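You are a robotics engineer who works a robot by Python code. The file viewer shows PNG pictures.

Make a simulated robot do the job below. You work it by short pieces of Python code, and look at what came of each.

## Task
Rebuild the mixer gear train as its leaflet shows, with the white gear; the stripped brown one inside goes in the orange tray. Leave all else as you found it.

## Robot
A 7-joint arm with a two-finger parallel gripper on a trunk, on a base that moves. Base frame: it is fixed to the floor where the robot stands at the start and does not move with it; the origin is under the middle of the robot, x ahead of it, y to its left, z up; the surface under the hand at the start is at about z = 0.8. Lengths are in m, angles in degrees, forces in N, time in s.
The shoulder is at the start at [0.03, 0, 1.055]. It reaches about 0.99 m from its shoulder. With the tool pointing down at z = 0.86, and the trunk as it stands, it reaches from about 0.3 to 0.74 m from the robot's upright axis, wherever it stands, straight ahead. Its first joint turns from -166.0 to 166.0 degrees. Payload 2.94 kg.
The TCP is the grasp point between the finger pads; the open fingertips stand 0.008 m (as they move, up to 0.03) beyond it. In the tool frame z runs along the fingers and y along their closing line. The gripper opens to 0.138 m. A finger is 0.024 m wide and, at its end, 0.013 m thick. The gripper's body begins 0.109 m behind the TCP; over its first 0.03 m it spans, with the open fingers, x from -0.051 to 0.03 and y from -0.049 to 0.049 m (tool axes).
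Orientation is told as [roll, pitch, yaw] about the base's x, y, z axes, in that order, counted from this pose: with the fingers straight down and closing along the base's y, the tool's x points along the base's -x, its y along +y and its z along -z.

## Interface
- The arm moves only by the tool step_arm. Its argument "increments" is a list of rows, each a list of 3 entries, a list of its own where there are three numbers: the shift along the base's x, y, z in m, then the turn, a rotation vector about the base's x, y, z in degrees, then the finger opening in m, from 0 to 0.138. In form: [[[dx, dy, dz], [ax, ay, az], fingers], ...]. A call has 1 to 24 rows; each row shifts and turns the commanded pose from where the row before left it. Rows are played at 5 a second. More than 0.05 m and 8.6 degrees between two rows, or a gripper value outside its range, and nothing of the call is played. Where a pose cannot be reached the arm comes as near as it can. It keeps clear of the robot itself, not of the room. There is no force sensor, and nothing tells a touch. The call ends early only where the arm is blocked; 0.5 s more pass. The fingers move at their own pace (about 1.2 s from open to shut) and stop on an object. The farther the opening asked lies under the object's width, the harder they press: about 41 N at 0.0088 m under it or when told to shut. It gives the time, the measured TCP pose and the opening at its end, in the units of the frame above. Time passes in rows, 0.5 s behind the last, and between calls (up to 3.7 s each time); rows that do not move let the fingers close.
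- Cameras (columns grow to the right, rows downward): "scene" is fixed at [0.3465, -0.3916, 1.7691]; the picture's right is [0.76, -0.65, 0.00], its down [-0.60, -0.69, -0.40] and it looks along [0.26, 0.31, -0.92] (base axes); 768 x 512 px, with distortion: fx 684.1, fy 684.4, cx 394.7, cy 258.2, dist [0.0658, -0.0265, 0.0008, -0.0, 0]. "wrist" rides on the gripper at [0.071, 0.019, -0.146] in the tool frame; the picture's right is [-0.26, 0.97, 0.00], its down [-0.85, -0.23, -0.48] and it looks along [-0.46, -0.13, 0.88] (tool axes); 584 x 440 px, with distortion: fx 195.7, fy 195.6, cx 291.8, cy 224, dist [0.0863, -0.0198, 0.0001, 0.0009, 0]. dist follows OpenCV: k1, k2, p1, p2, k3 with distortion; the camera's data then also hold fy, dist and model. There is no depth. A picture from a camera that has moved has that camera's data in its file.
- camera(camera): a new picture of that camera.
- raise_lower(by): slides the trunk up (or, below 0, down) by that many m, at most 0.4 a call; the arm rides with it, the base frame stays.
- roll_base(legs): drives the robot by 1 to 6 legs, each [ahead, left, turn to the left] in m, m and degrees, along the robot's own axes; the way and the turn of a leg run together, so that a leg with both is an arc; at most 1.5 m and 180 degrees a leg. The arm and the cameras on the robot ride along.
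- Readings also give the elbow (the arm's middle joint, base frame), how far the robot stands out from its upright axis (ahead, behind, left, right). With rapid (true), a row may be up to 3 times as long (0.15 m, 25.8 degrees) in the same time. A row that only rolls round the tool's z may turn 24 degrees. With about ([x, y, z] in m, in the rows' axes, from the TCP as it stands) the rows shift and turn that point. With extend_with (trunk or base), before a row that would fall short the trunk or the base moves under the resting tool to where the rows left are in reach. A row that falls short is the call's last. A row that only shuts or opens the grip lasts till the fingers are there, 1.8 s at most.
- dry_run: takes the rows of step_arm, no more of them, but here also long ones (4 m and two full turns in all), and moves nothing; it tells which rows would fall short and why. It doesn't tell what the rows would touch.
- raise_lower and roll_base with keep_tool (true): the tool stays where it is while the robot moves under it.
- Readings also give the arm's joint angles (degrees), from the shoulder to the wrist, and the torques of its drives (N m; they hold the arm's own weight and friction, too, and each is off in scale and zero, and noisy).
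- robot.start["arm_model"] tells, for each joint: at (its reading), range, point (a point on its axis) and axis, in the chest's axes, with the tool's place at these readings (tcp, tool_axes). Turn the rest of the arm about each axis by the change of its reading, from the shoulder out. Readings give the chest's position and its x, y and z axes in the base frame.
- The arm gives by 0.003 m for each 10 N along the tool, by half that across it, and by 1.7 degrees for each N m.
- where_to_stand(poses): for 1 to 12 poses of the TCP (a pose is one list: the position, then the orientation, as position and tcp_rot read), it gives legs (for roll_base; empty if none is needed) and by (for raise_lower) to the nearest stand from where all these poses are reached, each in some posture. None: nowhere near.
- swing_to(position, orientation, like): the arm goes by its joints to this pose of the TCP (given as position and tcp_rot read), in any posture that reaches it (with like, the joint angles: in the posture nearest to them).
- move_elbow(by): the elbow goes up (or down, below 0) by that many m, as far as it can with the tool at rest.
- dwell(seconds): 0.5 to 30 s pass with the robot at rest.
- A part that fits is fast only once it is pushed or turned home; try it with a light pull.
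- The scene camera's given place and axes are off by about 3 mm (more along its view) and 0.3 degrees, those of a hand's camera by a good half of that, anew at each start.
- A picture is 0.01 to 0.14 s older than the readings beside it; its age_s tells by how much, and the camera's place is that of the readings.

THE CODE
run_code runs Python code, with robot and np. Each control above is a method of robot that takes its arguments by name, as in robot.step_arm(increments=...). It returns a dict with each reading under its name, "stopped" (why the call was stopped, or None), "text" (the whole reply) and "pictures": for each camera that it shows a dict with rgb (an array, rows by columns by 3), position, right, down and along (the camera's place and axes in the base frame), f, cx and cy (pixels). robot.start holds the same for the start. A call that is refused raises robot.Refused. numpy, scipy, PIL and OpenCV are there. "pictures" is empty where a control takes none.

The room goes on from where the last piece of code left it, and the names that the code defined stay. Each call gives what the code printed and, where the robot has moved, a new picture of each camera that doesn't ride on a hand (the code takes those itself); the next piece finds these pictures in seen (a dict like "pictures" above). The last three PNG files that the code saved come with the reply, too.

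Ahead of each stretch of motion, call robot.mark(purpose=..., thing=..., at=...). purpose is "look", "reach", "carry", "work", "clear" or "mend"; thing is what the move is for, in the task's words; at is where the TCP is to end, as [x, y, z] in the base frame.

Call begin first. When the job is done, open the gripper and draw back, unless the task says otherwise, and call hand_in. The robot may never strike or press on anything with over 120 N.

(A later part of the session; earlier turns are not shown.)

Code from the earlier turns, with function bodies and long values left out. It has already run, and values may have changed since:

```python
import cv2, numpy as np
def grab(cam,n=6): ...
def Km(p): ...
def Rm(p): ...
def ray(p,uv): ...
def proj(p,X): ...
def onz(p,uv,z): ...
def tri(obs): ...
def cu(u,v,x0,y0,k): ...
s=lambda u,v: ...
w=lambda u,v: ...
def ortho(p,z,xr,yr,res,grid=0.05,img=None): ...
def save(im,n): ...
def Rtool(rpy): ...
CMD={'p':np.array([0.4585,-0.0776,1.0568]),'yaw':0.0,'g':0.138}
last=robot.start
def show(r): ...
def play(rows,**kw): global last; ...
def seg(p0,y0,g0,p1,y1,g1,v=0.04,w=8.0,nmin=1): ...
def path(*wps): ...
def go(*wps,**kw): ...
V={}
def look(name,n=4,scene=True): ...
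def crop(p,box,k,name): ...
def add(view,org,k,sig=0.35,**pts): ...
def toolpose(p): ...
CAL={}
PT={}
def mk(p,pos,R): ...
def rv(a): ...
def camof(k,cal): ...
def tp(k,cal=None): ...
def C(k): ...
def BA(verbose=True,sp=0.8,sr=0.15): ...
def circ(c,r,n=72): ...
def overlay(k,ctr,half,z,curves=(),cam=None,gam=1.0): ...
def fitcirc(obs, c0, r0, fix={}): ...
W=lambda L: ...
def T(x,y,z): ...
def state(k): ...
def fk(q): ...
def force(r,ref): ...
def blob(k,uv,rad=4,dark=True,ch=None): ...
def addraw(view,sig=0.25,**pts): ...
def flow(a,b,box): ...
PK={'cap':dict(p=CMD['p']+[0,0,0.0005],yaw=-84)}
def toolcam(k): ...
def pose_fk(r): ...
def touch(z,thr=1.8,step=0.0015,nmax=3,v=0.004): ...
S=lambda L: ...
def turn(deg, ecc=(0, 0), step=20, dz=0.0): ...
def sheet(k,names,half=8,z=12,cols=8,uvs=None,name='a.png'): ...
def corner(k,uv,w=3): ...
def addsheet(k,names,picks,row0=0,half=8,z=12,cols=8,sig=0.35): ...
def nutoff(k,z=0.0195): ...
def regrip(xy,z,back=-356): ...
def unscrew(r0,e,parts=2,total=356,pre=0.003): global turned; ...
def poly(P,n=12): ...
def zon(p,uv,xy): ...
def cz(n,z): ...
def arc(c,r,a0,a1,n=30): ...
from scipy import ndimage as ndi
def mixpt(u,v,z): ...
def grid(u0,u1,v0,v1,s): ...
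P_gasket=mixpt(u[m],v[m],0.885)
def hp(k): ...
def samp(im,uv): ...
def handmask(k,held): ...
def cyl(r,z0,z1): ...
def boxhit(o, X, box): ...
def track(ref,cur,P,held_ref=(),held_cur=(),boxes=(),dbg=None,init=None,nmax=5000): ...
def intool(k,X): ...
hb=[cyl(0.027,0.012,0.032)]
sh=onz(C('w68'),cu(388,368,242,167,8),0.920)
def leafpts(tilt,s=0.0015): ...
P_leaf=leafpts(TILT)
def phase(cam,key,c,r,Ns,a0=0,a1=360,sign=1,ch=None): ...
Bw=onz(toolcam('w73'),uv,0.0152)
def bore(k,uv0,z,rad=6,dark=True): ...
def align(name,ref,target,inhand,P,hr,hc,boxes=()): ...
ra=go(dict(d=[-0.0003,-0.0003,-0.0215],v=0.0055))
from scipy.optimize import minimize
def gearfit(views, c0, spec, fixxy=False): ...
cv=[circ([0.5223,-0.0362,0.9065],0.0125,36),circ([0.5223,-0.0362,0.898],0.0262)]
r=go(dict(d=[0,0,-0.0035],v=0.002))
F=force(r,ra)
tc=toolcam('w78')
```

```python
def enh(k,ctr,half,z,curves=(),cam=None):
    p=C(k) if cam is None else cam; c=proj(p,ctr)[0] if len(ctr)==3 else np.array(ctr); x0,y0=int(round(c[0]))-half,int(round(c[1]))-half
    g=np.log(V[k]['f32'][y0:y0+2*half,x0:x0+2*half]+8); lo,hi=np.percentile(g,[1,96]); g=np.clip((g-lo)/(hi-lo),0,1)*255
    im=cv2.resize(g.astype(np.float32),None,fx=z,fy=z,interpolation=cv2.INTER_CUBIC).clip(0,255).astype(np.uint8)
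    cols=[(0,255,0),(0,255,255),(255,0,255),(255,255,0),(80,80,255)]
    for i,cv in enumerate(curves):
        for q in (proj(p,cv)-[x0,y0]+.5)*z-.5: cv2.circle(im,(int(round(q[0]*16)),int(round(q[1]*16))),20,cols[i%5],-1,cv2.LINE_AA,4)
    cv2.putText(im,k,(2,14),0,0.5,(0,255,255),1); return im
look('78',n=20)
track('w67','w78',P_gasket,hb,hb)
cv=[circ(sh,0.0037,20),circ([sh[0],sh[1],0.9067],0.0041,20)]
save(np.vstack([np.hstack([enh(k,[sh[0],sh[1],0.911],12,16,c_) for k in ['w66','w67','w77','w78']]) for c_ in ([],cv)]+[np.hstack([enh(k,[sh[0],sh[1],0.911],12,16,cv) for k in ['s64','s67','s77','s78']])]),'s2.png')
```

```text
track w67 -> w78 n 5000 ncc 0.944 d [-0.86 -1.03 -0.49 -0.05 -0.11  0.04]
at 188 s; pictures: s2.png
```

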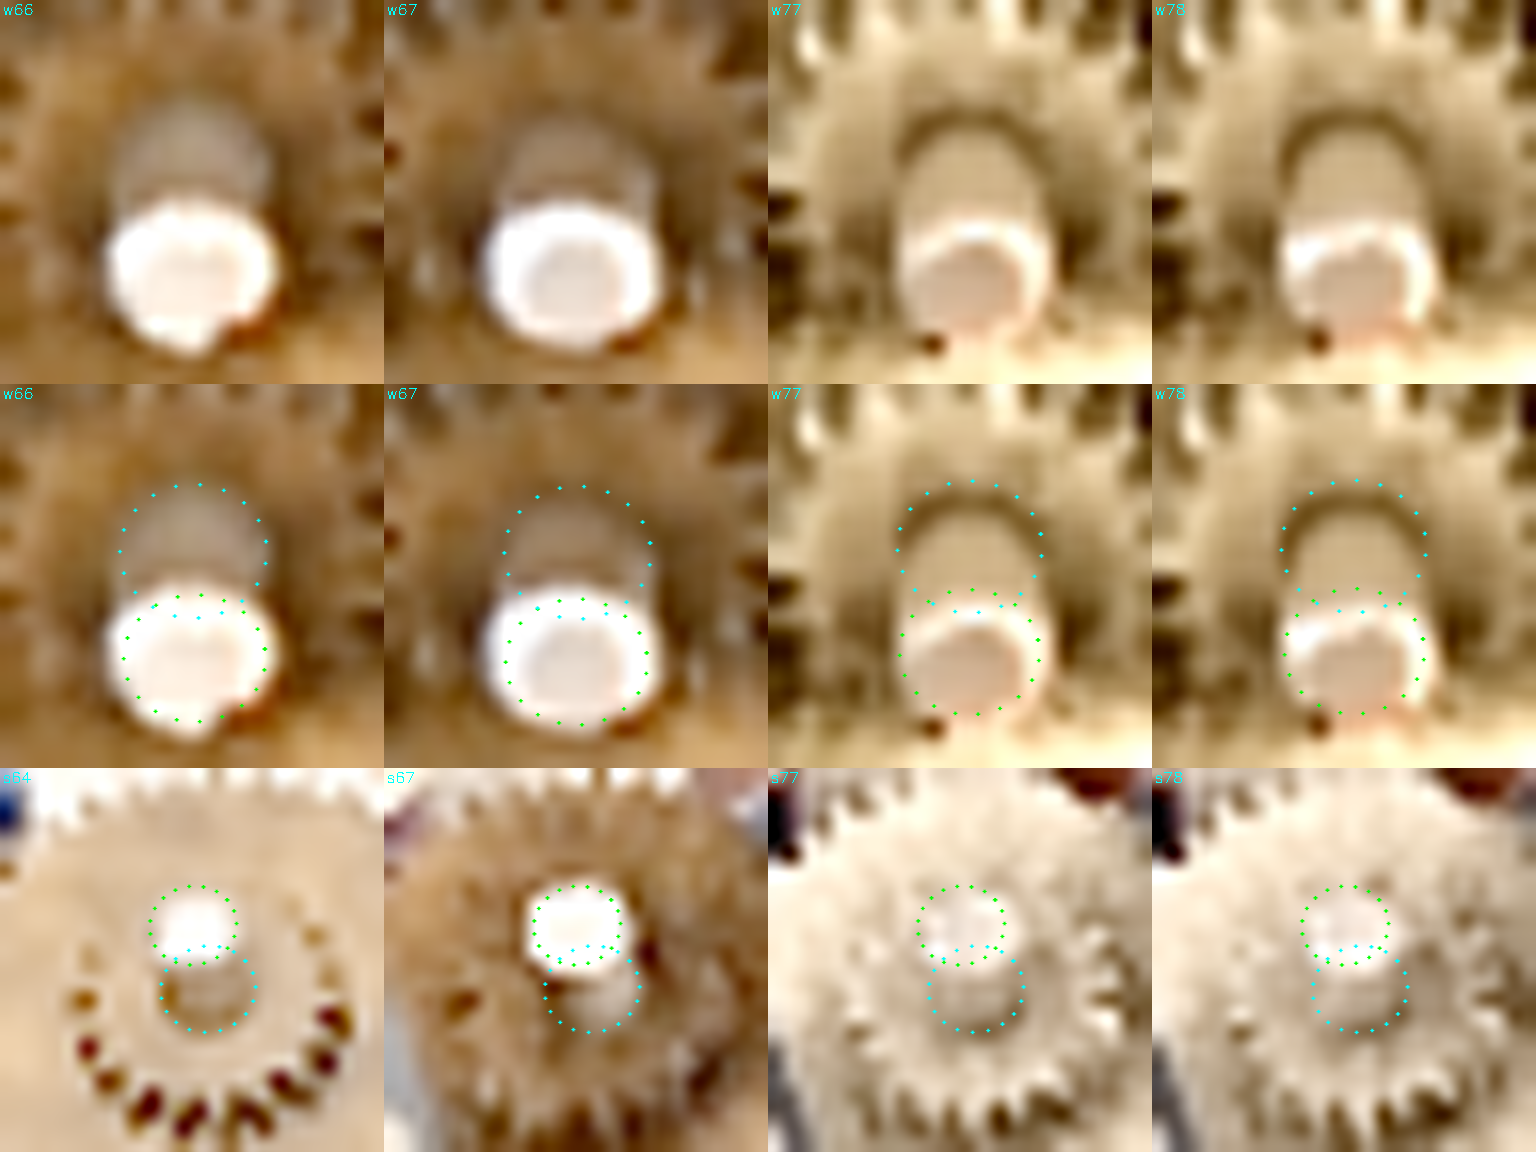

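```python
robot.mark(purpose='clear',thing='white gear',at=[0.5223,-0.0362,0.99])
go(dict(d=[0,0.0003,0.0065]),dict(g=0.064)); look('79',n=10)
robot.mark(purpose='reach',thing='yellow gear',at=[0.5275,0.171,0.83])
py=PK['yellow']['p']
go(dict(d=[0,0,0.06],v=0.03),dict(p=[0.523,-0.015,1.017],yaw=-83.8,g=0.069),dict(p=[0.526,0.11,1.018]),dict(p=[0.528,0.168,0.95]),dict(p=[py[0],py[1],0.875]),dict(p=[py[0],py[1],0.8298],v=0.016))
look('80',n=10); state('w80'); print(pose_fk(last))
track('w66','w79',P_gasket,hb,hb)
print('white world',gearfit([(C('w79'),'w79',30,150),(C('w79'),'w79',-150,-30),(C('s80'),'s80',-160,-30)],[0.5223,-0.0362,0.907],[(0,0.0108,18),(-0.0083,0.0248,40)]))
cv=[circ([0.5223,-0.0362,0.9065],0.0125,36),circ([0.5223,-0.0362,0.898],0.0262)]
save(np.vstack([np.hstack([overlay('s'+k,cz('bSh',0.90),32,12,cv,gam=.9) for k in ['64','80']]),np.hstack([overlay('w'+k,(290,211),32,12,gam=.8) for k in ['64','80']])]),'s2.png')
```

```text
t 188.2 pos [0.5223, -0.0356, 0.9225] rot [0.1, 0.2, -86.6] gap 0.0635 stopped None | cmd [ 0.5231 -0.0353  0.9215] -86.6 0.064 | d(mm) [-0.8 -0.3  1. ]
   q [-5.0, 25.9, -12.0, 99.1, 6.6, 55.6, 77.0] tau [0.35, -13.4, -0.33, -10.7, 0.16, 0.02, -0.09]
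t 191.9 pos [0.53, 0.1696, 0.8294] rot [0.2, -0.1, -83.9] gap 0.0691 stopped None | cmd [0.528  0.172  0.8298] -83.8 0.069 | d(mm) [ 2.  -2.4 -0.4]
   q [-21.8, 38.2, -4.2, 95.4, 3.4, 46.4, 100.0] tau [0.18, -16.5, -0.39, -9.47, 0.09, -0.09, -0.08]
w80 tcp [0.5298 0.1677 0.829 ] rot [  0.05  -0.12 -83.77] -cmd [ 1.8 -4.3 -0.8] gap 0.0691
[0.5297 0.1686 0.829 ]
track w66 -> w79 n 5000 ncc 0.946 d [ 1.65  0.09  0.27 -0.19 -0.    0.1 ]
white world (array([ 0.5219, -0.0366,  0.9065]), np.float64(0.29))
s64 crop org (288, 219) zoom 12
s80 crop org (288, 219) zoom 12
w64 crop org (258, 179) zoom 12
w80 crop org (258, 179) zoom 12
at 192 s; pictures: scene, s2.png
```

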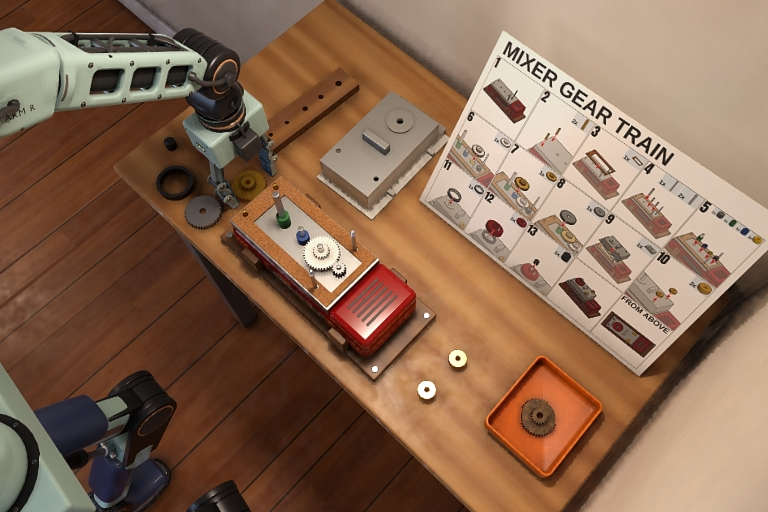

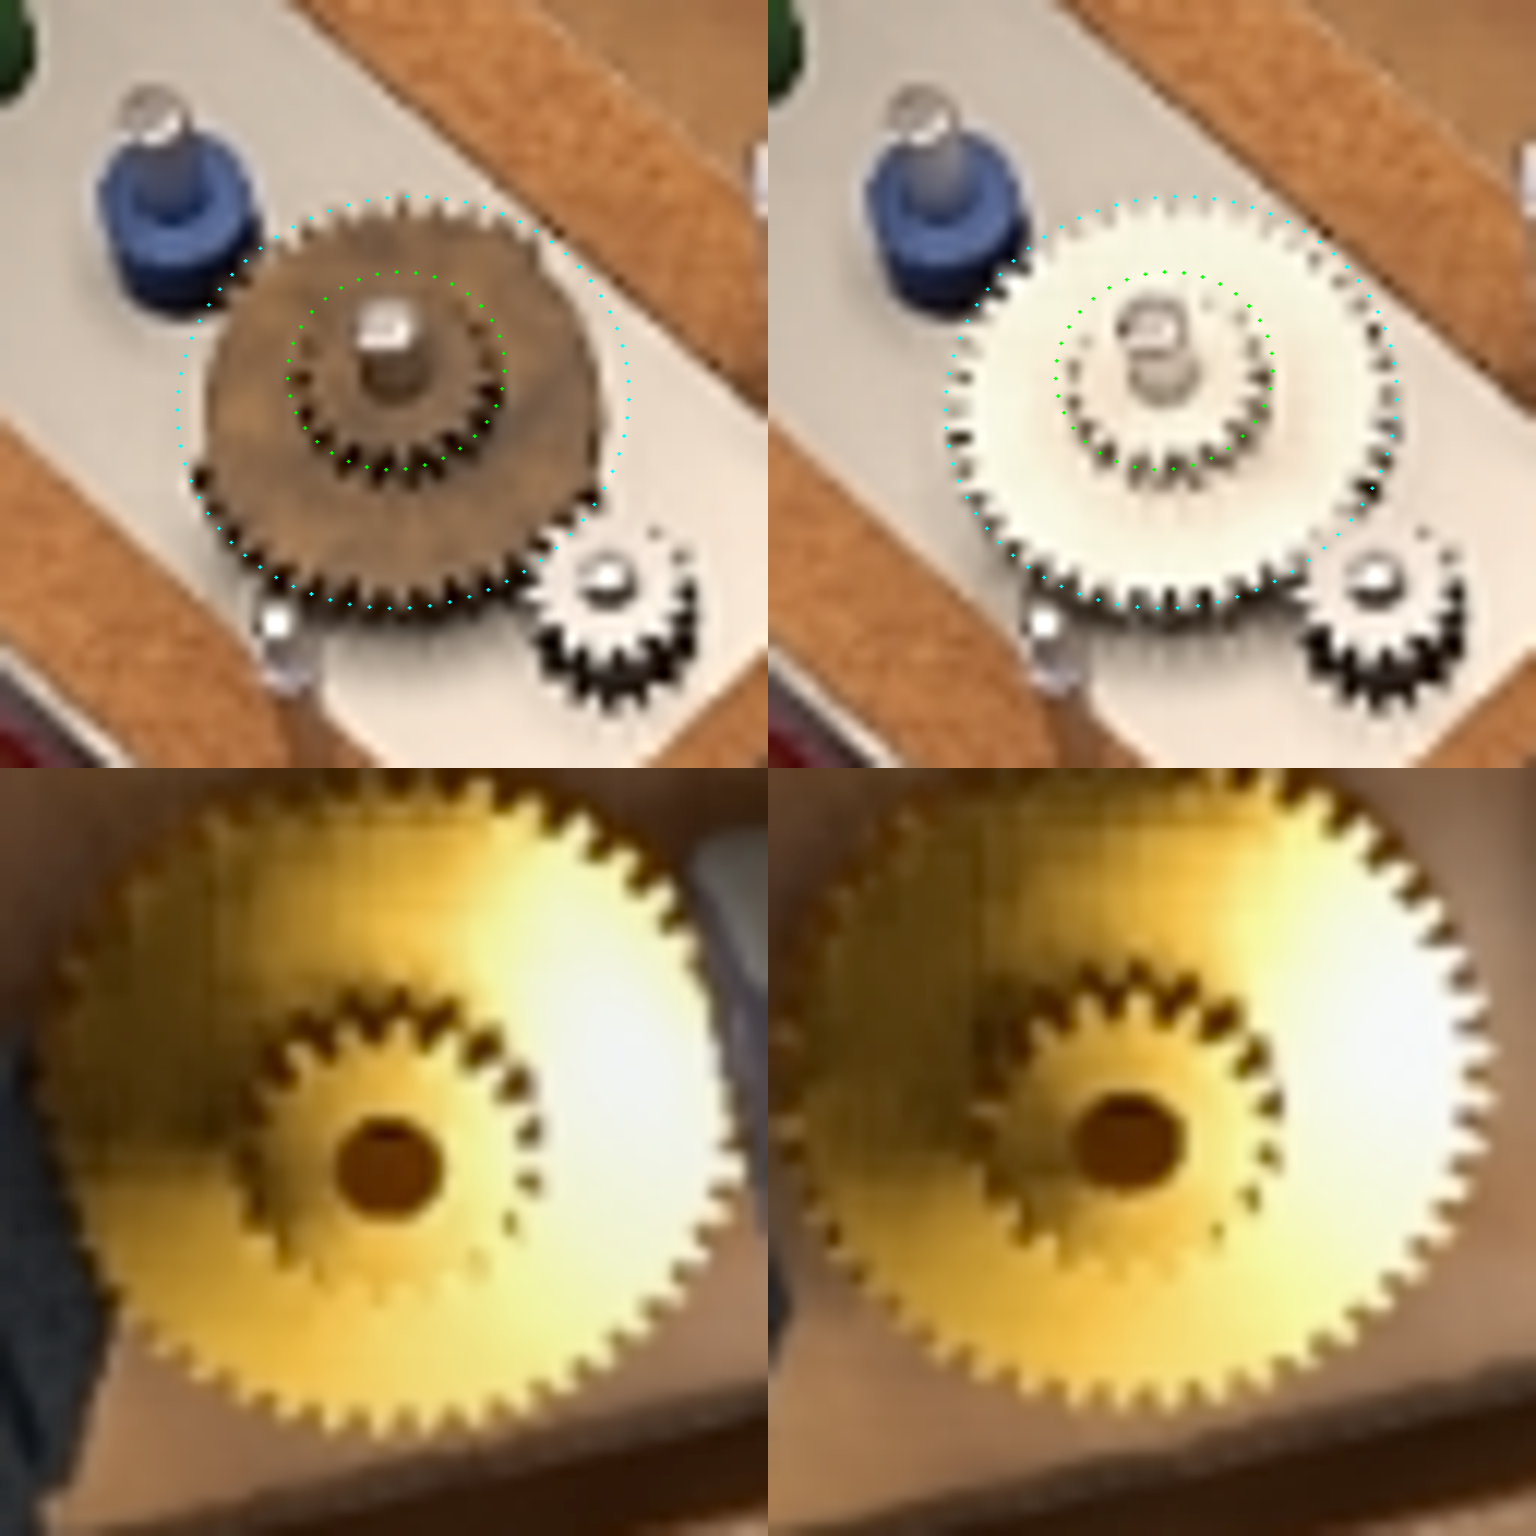

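```python
def recentre(k,kref,uv0,uvref,z,rad=6):
    a=bore(k,uv0,z,rad); b=bore(kref,uvref,z,rad); dv=Rtool([0,0,CMD['yaw']])@np.r_[(a-b)[:2],0]; print('now',a,'ref',b,'shift',(dv*1000).round(2)); return dv
dv=recentre('w80','w64',cu(1128-768,1142-768,258,179,12),cu(388,1168-768,258,179,12),0.0147)
r0=go(dict(d=dv*0.9+[0,0,0.0005],g=0.064),dict(g=0.0)); look('81'); print(pose_fk(r0))
By=bore('w81',(289.9,211.8),0.0147); print(By)
hy=[cyl(0.030,0.012,0.032)]
track('w61','w62',P_gasket,hy,hy); track('w62','w63',P_gasket,hy,hy)
shy=onz(C('w61'),cu(1157-768,378,242,167,8),0.920); print('yellow shaft',shy,[intool(k,shy) for k in ('w61','w62','w63')])
robot.mark(purpose='carry',thing='yellow gear',at=[0.518,0.0013,0.93])
go(dict(d=[0,0,0.035],v=0.02),dict(p=[0.527,0.168,0.95]),dict(p=[0.524,0.11,1.018]),dict(p=[0.520,0.03,1.025]),dict(p=[0.5183,-0.001,1.012]),dict(p=[0.5183,0.0005,0.98],v=0.02),dict(p=[0.5183,0.0016,0.9555],v=0.013))
dv,s_=align('82','w63',shy,By,P_gasket,hy,hy)
save(np.hstack([overlay('s82',cz('ySh',0.92),48,8,gam=.8),overlay('w82',(290,215),48,8,gam=.8)]),'s2.png')
```

```text
now [ 0.0025 -0.0024  0.0147] ref [-0.0001 -0.0004  0.0147] shift [-2.2   2.45  0.  ]
t 192.9 pos [0.5258, 0.1722, 0.8309] rot [0.1, 0.0, -83.9] gap 0.051 stopped None | cmd [0.526  0.1742 0.8303] -83.8 0.0 | d(mm) [-0.2 -2.   0.6]
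   q [-22.2, 37.9, -4.2, 95.7, 3.5, 46.4, 100.3] tau [0.65, -16.21, 0.23, -9.94, 0.16, 0.16, -0.13]
[0.5271 0.172  0.8303]
[-0.001   0.0001  0.0147]
track w61 -> w62 n 5000 ncc 0.941 d [ 0.42  0.04  1.18  0.16 -0.01 -0.06]
track w62 -> w63 n 5000 ncc 0.946 d [-1.01 -1.55  1.11  0.26  0.   -0.07]
yellow shaft [0.5186 0.0017 0.92  ] [array([-0.0002,  0.0004,  0.0103]), array([0.0006, 0.0012, 0.0212]), array([-0.0001,  0.0022,  0.0358])]
t 196.6 pos [0.5174, 0.0018, 0.9562] rot [-0.3, -0.1, -83.8] gap 0.051 stopped None | cmd [0.5183 0.0016 0.9555] -83.8 0.0 | d(mm) [-0.9  0.2  0.7]
   q [-8.2, 22.7, -10.0, 97.7, 4.3, 60.2, 80.5] tau [-0.07, -14.84, -0.51, -11.79, 0.09, -0.03, 0.0]
track w63 -> w82 n 5000 ncc 0.965 d [-0.64  0.17  0.79  0.31  0.01 -0.05]
   target in tool [-0.0006  0.0015  0.0379] -> shift [1.3  0.52 0.  ] tcp [0.5173 0.0021 0.958 ]
s82 crop org (252, 180) zoom 8
w82 crop org (242, 167) zoom 8
at 197 s; pictures: scene, s2.png
```

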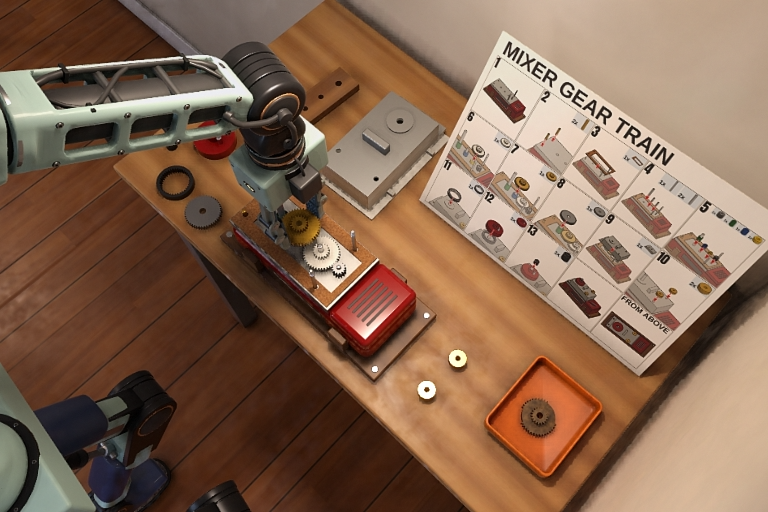

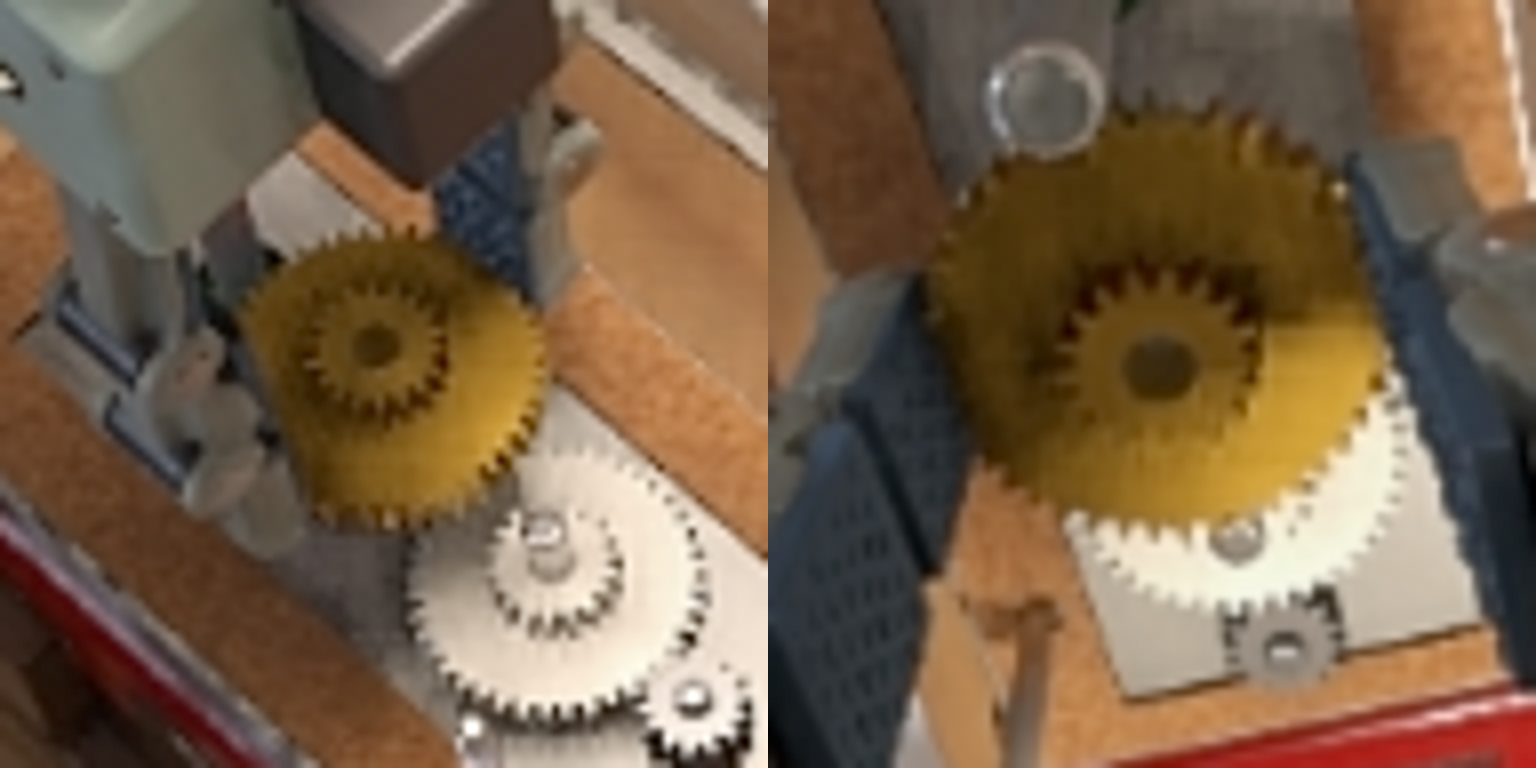

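```python
x_,y_=grid(-0.1,0.30,0.2,0.75,0.004); P_floor=np.c_[x_,y_,0*x_]
def track2(ref,cur,groups,held_ref=(),held_cur=(),boxes=(),dbg=None):
    # choose best points per group, then one joint fit
    cr=C(ref); cc=C(cur); A=hp(ref); gy,gx=np.gradient(A); G=ndi.gaussian_filter(np.hypot(gx,gy),1.0); Ps=[]
    for P,n in groups:
        ok=np.ones(len(P),bool)
        for k,h,c in((ref,held_ref,cr),(cur,held_cur,cc)):
            uv=proj(c,P); ok&=(uv[:,0]>8)&(uv[:,0]<575)&(uv[:,1]>8)&(uv[:,1]<431)&(((P-c['position'])@c['along'])>0.45*np.linalg.norm(P-c['position'],axis=1))
            ii=np.clip(np.nan_to_num(uv).round().astype(int),0,[583,439]); ok&=handmask(k,h)[ii[:,1],ii[:,0]]==0
            for b in boxes: ok&=~boxhit(c['position'],P,b)
        P=P[ok]
        if len(P): Ps.append(P[np.argsort(-samp(G,proj(cr,P)))[:n]])
    return track(ref,cur,np.vstack(Ps),held_ref,held_cur,boxes,dbg,nmax=100000)
GG=[(P_gasket,4000),(P_leaf,1500),(P_floor,1500)]
for k in ('w62','w63','w82'): CAL.pop(k,None)
track2('w61','w62',GG,hy,hy); track2('w62','w63',GG,hy,hy); track2('w63','w82',GG,hy,hy,dbg='a.png')
print([intool(k,shy) for k in ('w61','w62','w63','w82')])
print('in hand',[bore(k,(290,211.8),0.0147) for k in ('w63','w64','w81','w82')])
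for k in ('s63','s82'):
    uv=blob(k,cu(370,344,252,180,8),4); print(k,onz(C(k),uv,tp(k)[0][2]-0.0147))
print(onz(C('s80'),cu(155,118,288,219,12),0.92),PT['ySh'])
```

```text
track w61 -> w62 n 7000 ncc 0.864 d [ 0.58  0.13  1.25  0.08  0.11 -0.03]
track w62 -> w63 n 7000 ncc 0.824 d [-0.63 -1.16  1.19  0.01  0.24 -0.  ]
track w63 -> w82 n 7000 ncc 0.961 d [-0.36  0.33  0.84  0.21  0.2  -0.01]
[array([-0.0002,  0.0004,  0.0103]), array([0.0005, 0.0011, 0.0213]), array([-0.0003,  0.002 ,  0.0358]), array([-0.0007,  0.0013,  0.038 ])]
in hand [array([-0.0004,  0.0005,  0.0147]), array([-0.0001, -0.0004,  0.0147]), array([-0.001 ,  0.0001,  0.0147]), array([-0.0014,  0.0004,  0.0147])]
s63 [0.5161 0.0009 0.9411]
s82 [ 0.5168 -0.0013  0.9433]
[0.5183 0.0012 0.92  ] [0.5178 0.0011 0.92  ]
at 197 s; pictures: a.png
```

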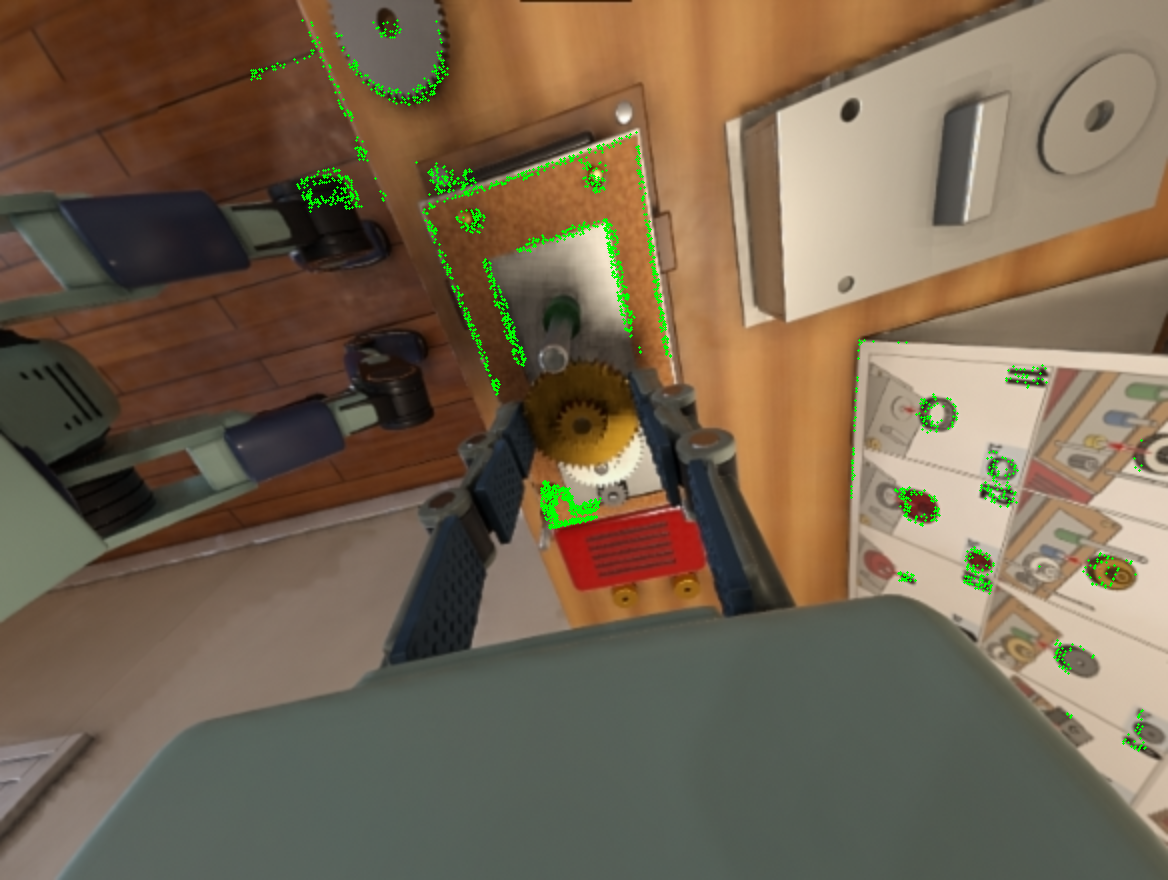

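```python
GG=[(P_gasket,4000),(P_leaf,1500)]
for k in ('w62','w63'): CAL.pop(k,None)
track2('w61','w62',GG,hy,hy); track2('w62','w63',GG,hy,hy)
def align(name,ref,target,inhand,G,hr,hc,boxes=()):
    look(name,n=5); track2(ref,'w'+name,G,hr,hc,boxes); s_=intool('w'+name,target); e=s_[:2]-np.array(inhand)[:2]
    dv=tp('w'+name)[1]@np.r_[e,0]; dv[2]=0; print('   target in tool',s_,'-> shift',(dv*1000).round(2),'tcp',tp('w'+name)[0]); return dv,s_
By=np.array([-0.0014,0.0002,0.015])
ra=go(dict(d=[0.001,0.0009,-0.004],v=0.003))
dv,s_=align('83','w63',shy,By,GG,hy,hy)
uv=blob('s83',cu(376,352,252,180,8),4); print(onz(C('s83'),uv,last['position'][2]-0.015),pose_fk(last))
```

```text
track w61 -> w62 n 5500 ncc 0.967 d [ 0.53  0.13  1.1   0.09  0.06 -0.03]
track w62 -> w63 n 5500 ncc 0.968 d [-0.76 -1.14  0.87  0.01  0.15 -0.01]
t 197.3 pos [0.5197, 0.004, 0.9515] rot [-0.3, -0.1, -83.8] gap 0.051 stopped None | cmd [0.5193 0.0025 0.9515] -83.8 0.0 | d(mm) [ 0.4  1.5 -0. ]
   q [-8.3, 23.2, -10.0, 97.9, 4.4, 59.5, 80.6] tau [0.1, -14.72, -0.11, -11.74, 0.16, -0.03, -0.07]
track w63 -> w83 n 5500 ncc 0.96 d [ 0.99 -0.1   0.68 -0.    0.1  -0.12]
   target in tool [-0.0018 -0.      0.0325] -> shift [-0.17 -0.4   0.  ] tcp [0.5187 0.0036 0.9525]
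[0.518  0.0008 0.9365] [0.5191 0.0032 0.9514]
at 197 s; pictures: scene
```

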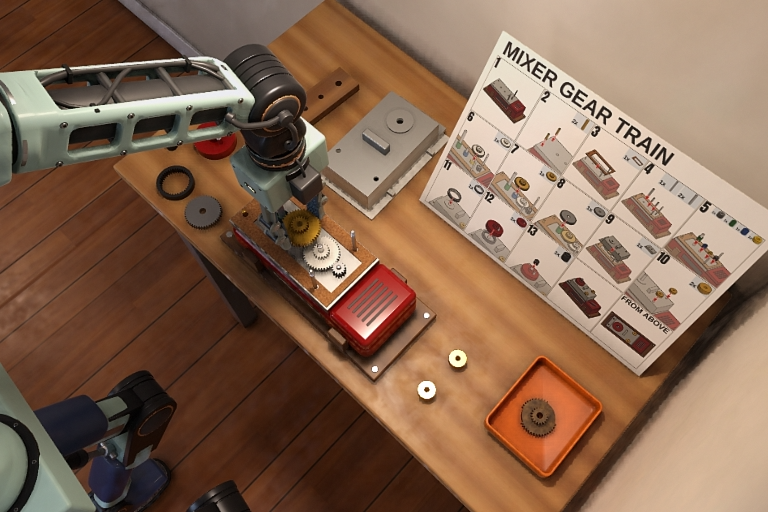

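```python
r=go(dict(d=[0,0,-0.006],v=0.002)); F=force(r,ra); print(pose_fk(r))
if F[2]>-3:
    ra=go(dict(d=[-0.0002,-0.0002,-0.0125],v=0.0045)); F=force(ra,r); print(pose_fk(ra))
    if F[2]>-3:
        touch(0.9265,thr=5,nmax=2,v=0.0035); print(pose_fk(last))
dv,s_=align('84','w61',shy,By,GG,hy,hy); print(tp('w61')[0])
save(np.vstack([np.hstack([overlay('s'+k,cz('ySh',0.92),48,8,gam=.7),overlay('w'+k,(290,215),48,8,gam=.7)]) for k in ['61','84']]),'s2.png')
```

```text
t 198.2 pos [0.5175, 0.0024, 0.9459] rot [-0.3, -0.1, -83.8] gap 0.051 stopped None | cmd [0.5193 0.0025 0.9455] -83.8 0.0 | d(mm) [-1.8 -0.1  0.4]
   q [-8.2, 23.5, -10.0, 98.3, 4.5, 58.7, 80.5] tau [0.78, -14.65, -0.31, -11.59, 0.05, -0.05, -0.13]
   force by hand on thing ~ [-0.1 -0.9 -0.2] tau7 -0.06
[0.5194 0.0024 0.9466]
t 199.1 pos [0.5174, 0.0007, 0.9338] rot [-0.3, -0.1, -83.8] gap 0.051 stopped None | cmd [0.5191 0.0023 0.933 ] -83.8 0.0 | d(mm) [-1.7 -1.6  0.8]
   q [-8.1, 24.4, -9.9, 99.3, 4.7, 56.9, 80.3] tau [-0.2, -14.91, -0.5, -11.42, 0.04, -0.06, -0.01]
   force by hand on thing ~ [-0.5  0.7  0.5] tau7 0.12
[0.5187 0.0021 0.9335]
t 199.8 pos [0.5179, 0.0025, 0.9325] rot [0.0, -0.1, -83.8] gap 0.051 stopped None | cmd [0.5191 0.0023 0.9265] -83.8 0.0 | d(mm) [-1.2  0.2  6. ]
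   q [-8.1, 24.4, -9.9, 99.7, 4.8, 56.2, 80.2] tau [0.64, -10.58, -0.53, -7.4, 0.25, -0.35, -0.1]
   force by hand on thing ~ [-1.4 -1.  -9.3] tau7 -0.09
[0.519  0.0022 0.9314]
track w61 -> w84 n 5500 ncc 0.955 d [ 0.15 -1.01  1.09  0.01  0.12  0.  ]
   target in tool [-0.0008  0.0012  0.0126] -> shift [0.92 0.73 0.  ] tcp [0.5174 0.0024 0.9326]
[0.5182 0.0019 0.9303]
s61 crop org (252, 180) zoom 8
w61 crop org (242, 167) zoom 8
s84 crop org (252, 180) zoom 8
w84 crop org (242, 167) zoom 8
at 200 s; pictures: scene, s2.png
```

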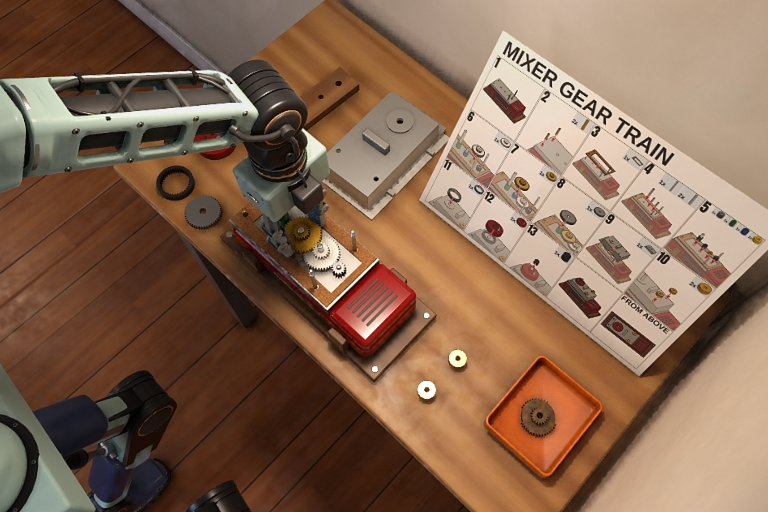

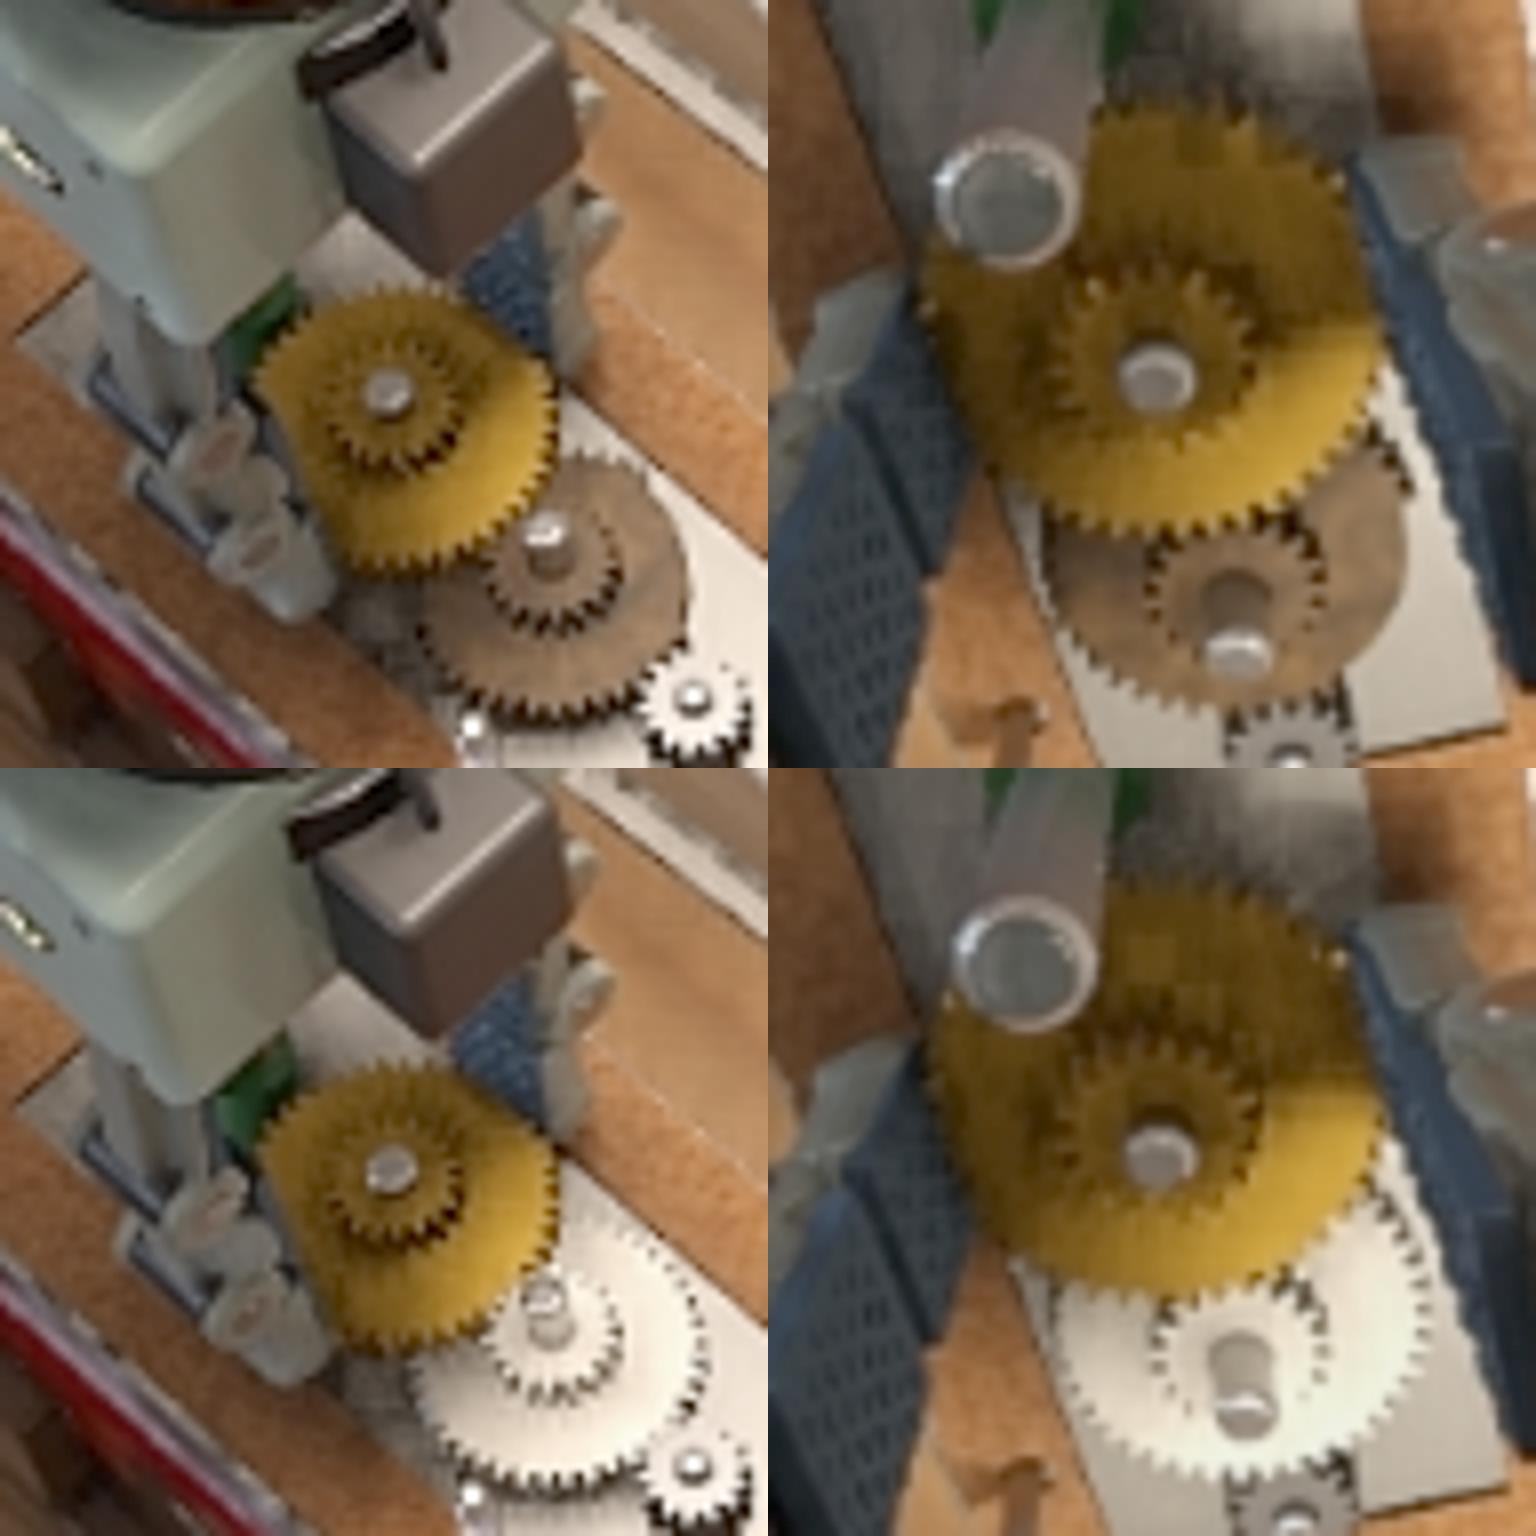

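```python
robot.mark(purpose='clear',thing='yellow gear',at=[0.518,0.0013,1.01])
go(dict(d=[0,0,0.0045],g=0.068),dict(g=0.068)); look('85',n=8)
robot.mark(purpose='reach',thing='grey gear',at=[0.445,0.178,0.83])
pg=PK['grey']['p']
go(dict(d=[0,0,0.07],v=0.035),dict(p=[0.51,0.02,1.02],g=0.074),dict(p=[0.478,0.105,1.018]),dict(p=[0.45,0.168,0.95]),dict(p=[pg[0],pg[1]+0.001,0.875]),dict(p=[pg[0],pg[1]+0.001,0.8298],v=0.016))
look('86',n=8); state('w86'); print(pose_fk(last))
print('yellow now',gearfit([(C('s86'),'s86',-180,180)],[0.518,0.0013,0.915],[(0,0.0108,18),(-0.0083,0.026,42)]),'before',gearfit([(C('s58'),'s58',-180,180)],[0.518,0.0013,0.915],[(0,0.0108,18),(-0.0083,0.026,42)]))
cv=[circ([0.518,0.0013,0.915],0.0125,36),circ([0.518,0.0013,0.907],0.0275)]
save(np.vstack([np.hstack([overlay('s'+k,cz('ySh',0.91),32,12,cv,gam=.9) for k in ['58','86']]),np.hstack([overlay('w'+k,(290,211),32,12,gam=.8) for k in ['58','86']])]),'s2.png')
```

```text
t 200.4 pos [0.5177, 0.001, 0.9324] rot [0.0, -0.1, -83.8] gap 0.0685 stopped None | cmd [0.5191 0.0023 0.931 ] -83.8 0.068 | d(mm) [-1.4 -1.3  1.4]
   q [-8.0, 24.3, -9.9, 99.8, 4.8, 56.2, 80.1] tau [0.68, -13.94, -0.54, -10.91, 0.2, 0.03, -0.12]
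t 203.6 pos [0.4471, 0.1777, 0.8293] rot [-0.1, 0.1, -83.9] gap 0.0746 stopped None | cmd [0.445  0.179  0.8298] -83.8 0.074 | d(mm) [ 2.1 -1.3 -0.5]
   q [-25.8, 29.6, -3.4, 111.5, 2.9, 39.1, 104.4] tau [0.53, -14.15, 0.35, -8.57, 0.18, -0.05, -0.09]
w86 tcp [0.4474 0.1779 0.83  ] rot [ -0.23   0.08 -83.74] -cmd [ 2.4 -1.1  0.2] gap 0.0746
[0.4473 0.1779 0.8287]
yellow now (array([ 0.51  , -0.0159,  0.9497]), np.float64(0.063)) before (array([ 0.5118, -0.0128,  0.9456]), np.float64(0.068))
s58 crop org (269, 199) zoom 12
s86 crop org (269, 199) zoom 12
w58 crop org (258, 179) zoom 12
w86 crop org (258, 179) zoom 12
at 204 s; pictures: scene, s2.png
```

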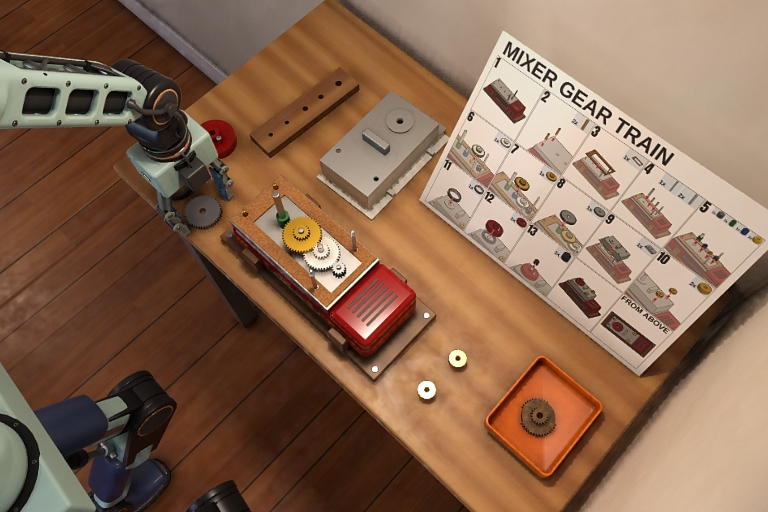

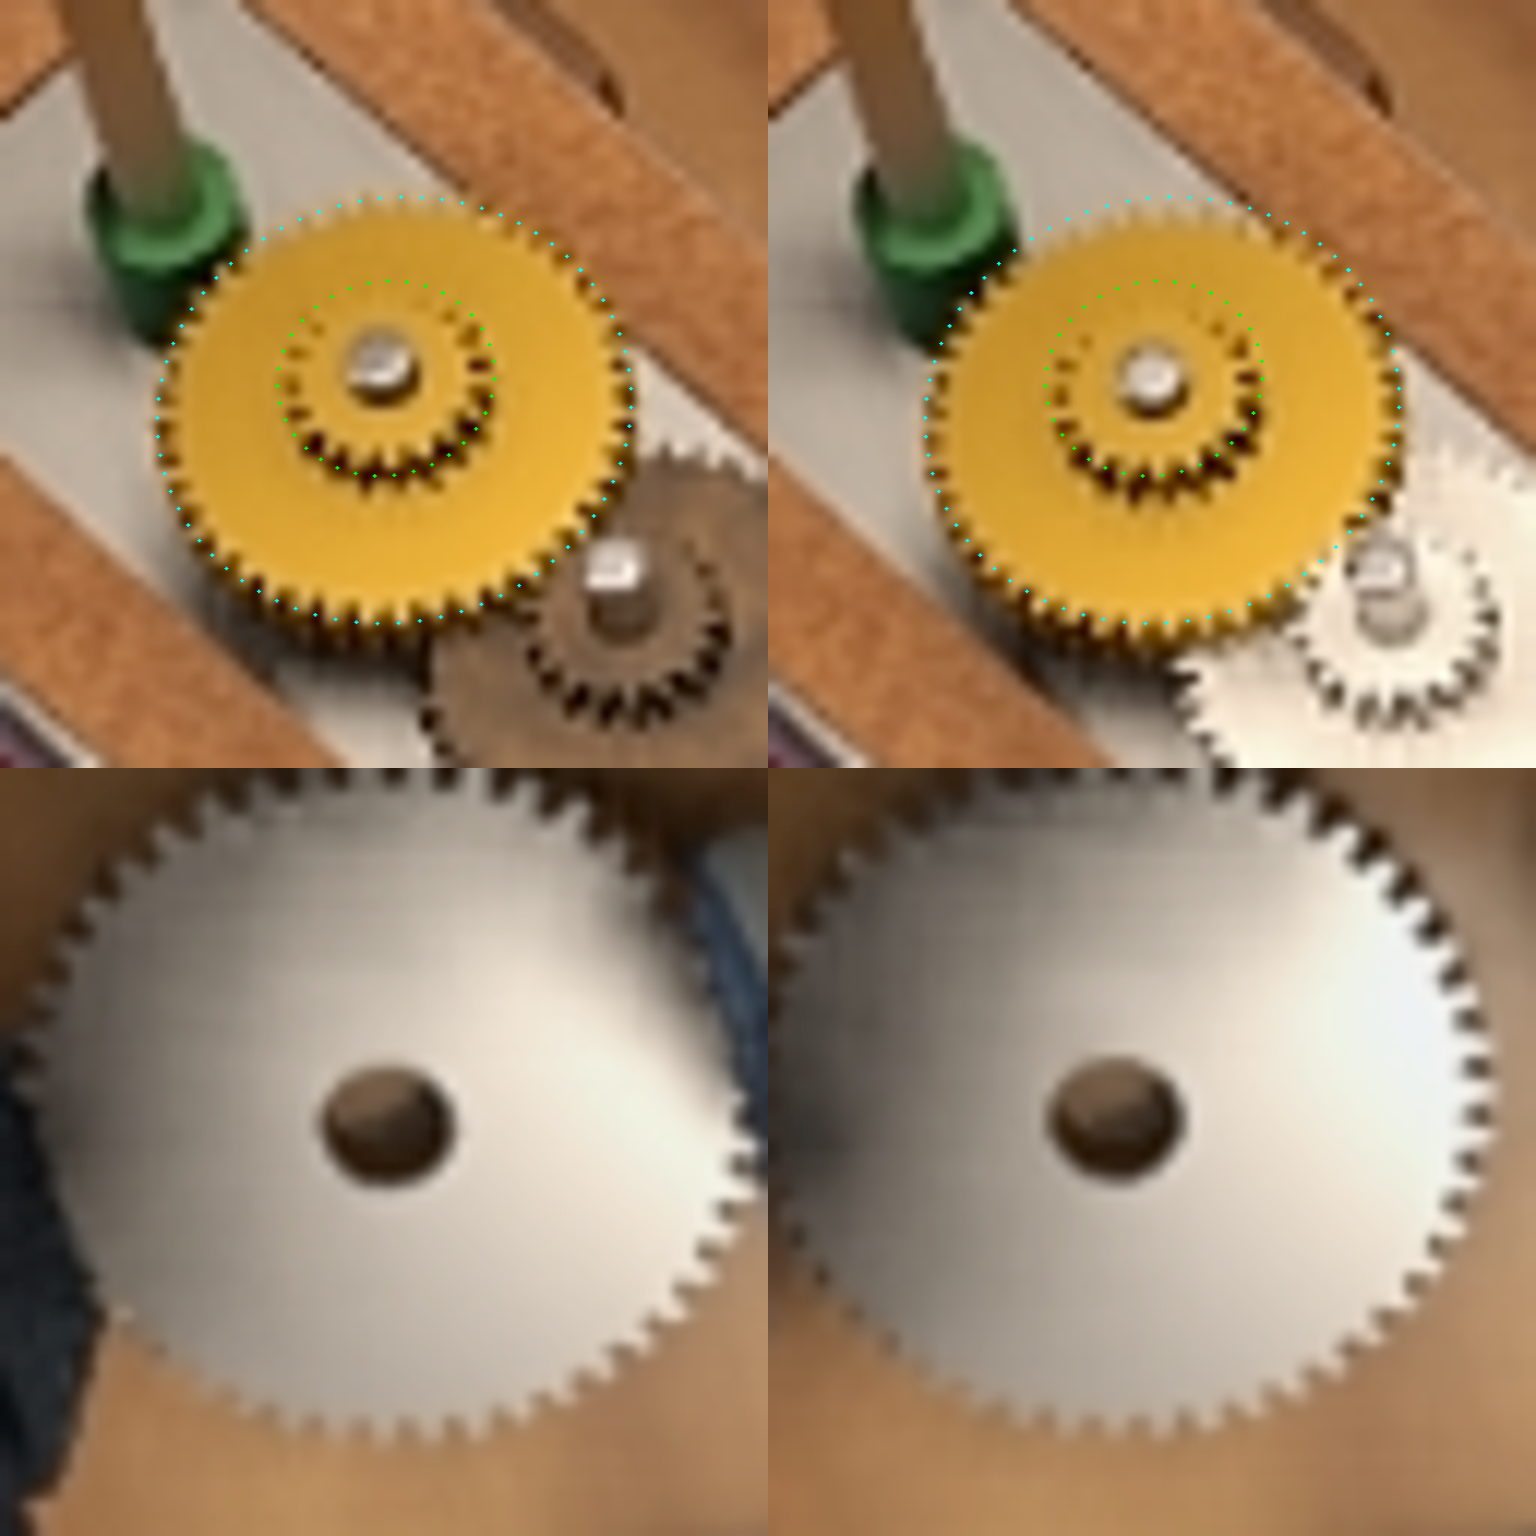

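```python
track2('w61','w60',GG,hy,hy); track2('w60','w85',GG,hy,hy)
cv=[circ(shy,0.0037,20),circ([shy[0],shy[1],0.915],0.0125,30),circ([shy[0],shy[1],0.907],0.0275)]
save(np.hstack([enh(k,[shy[0],shy[1],0.912],32,12,cv) for k in ['w60','w85']]),'s2.png')
for w_,s_,uvw,uvs in [('w60','s58',None,(381,362)),('w85','s86',None,(383,376))]:
    uv=blob(w_,proj(C(w_),shy)[0],5,dark=False,ch=2); print(tri([(C(w_),uv),(C(s_),cu(*uvs,269,199,12))]))
dv=recentre('w86','w58',cu(1116-768,1120-768,258,179,12),cu(388,1126-768,258,179,12),0.023,7)
```

```text
track w61 -> w60 n 5500 ncc 0.973 d [-0.16  0.48 -0.21 -0.05  0.22 -0.08]
track w60 -> w85 n 5500 ncc 0.956 d [0.5  0.78 0.12 0.04 0.11 0.02]
(array([0.5179, 0.0016, 0.9187]), [array([0.1 , 0.02]), array([-0.15,  0.06])])
(array([ 0.5175, -0.0004,  0.9193]), [array([-0.22, -0.03]), array([ 0.31, -0.13])])
now [ 0.0004 -0.003   0.023 ] ref [-0.0009 -0.0001  0.023 ] shift [-3.02  1.02  0.  ]
at 204 s; pictures: s2.png
```

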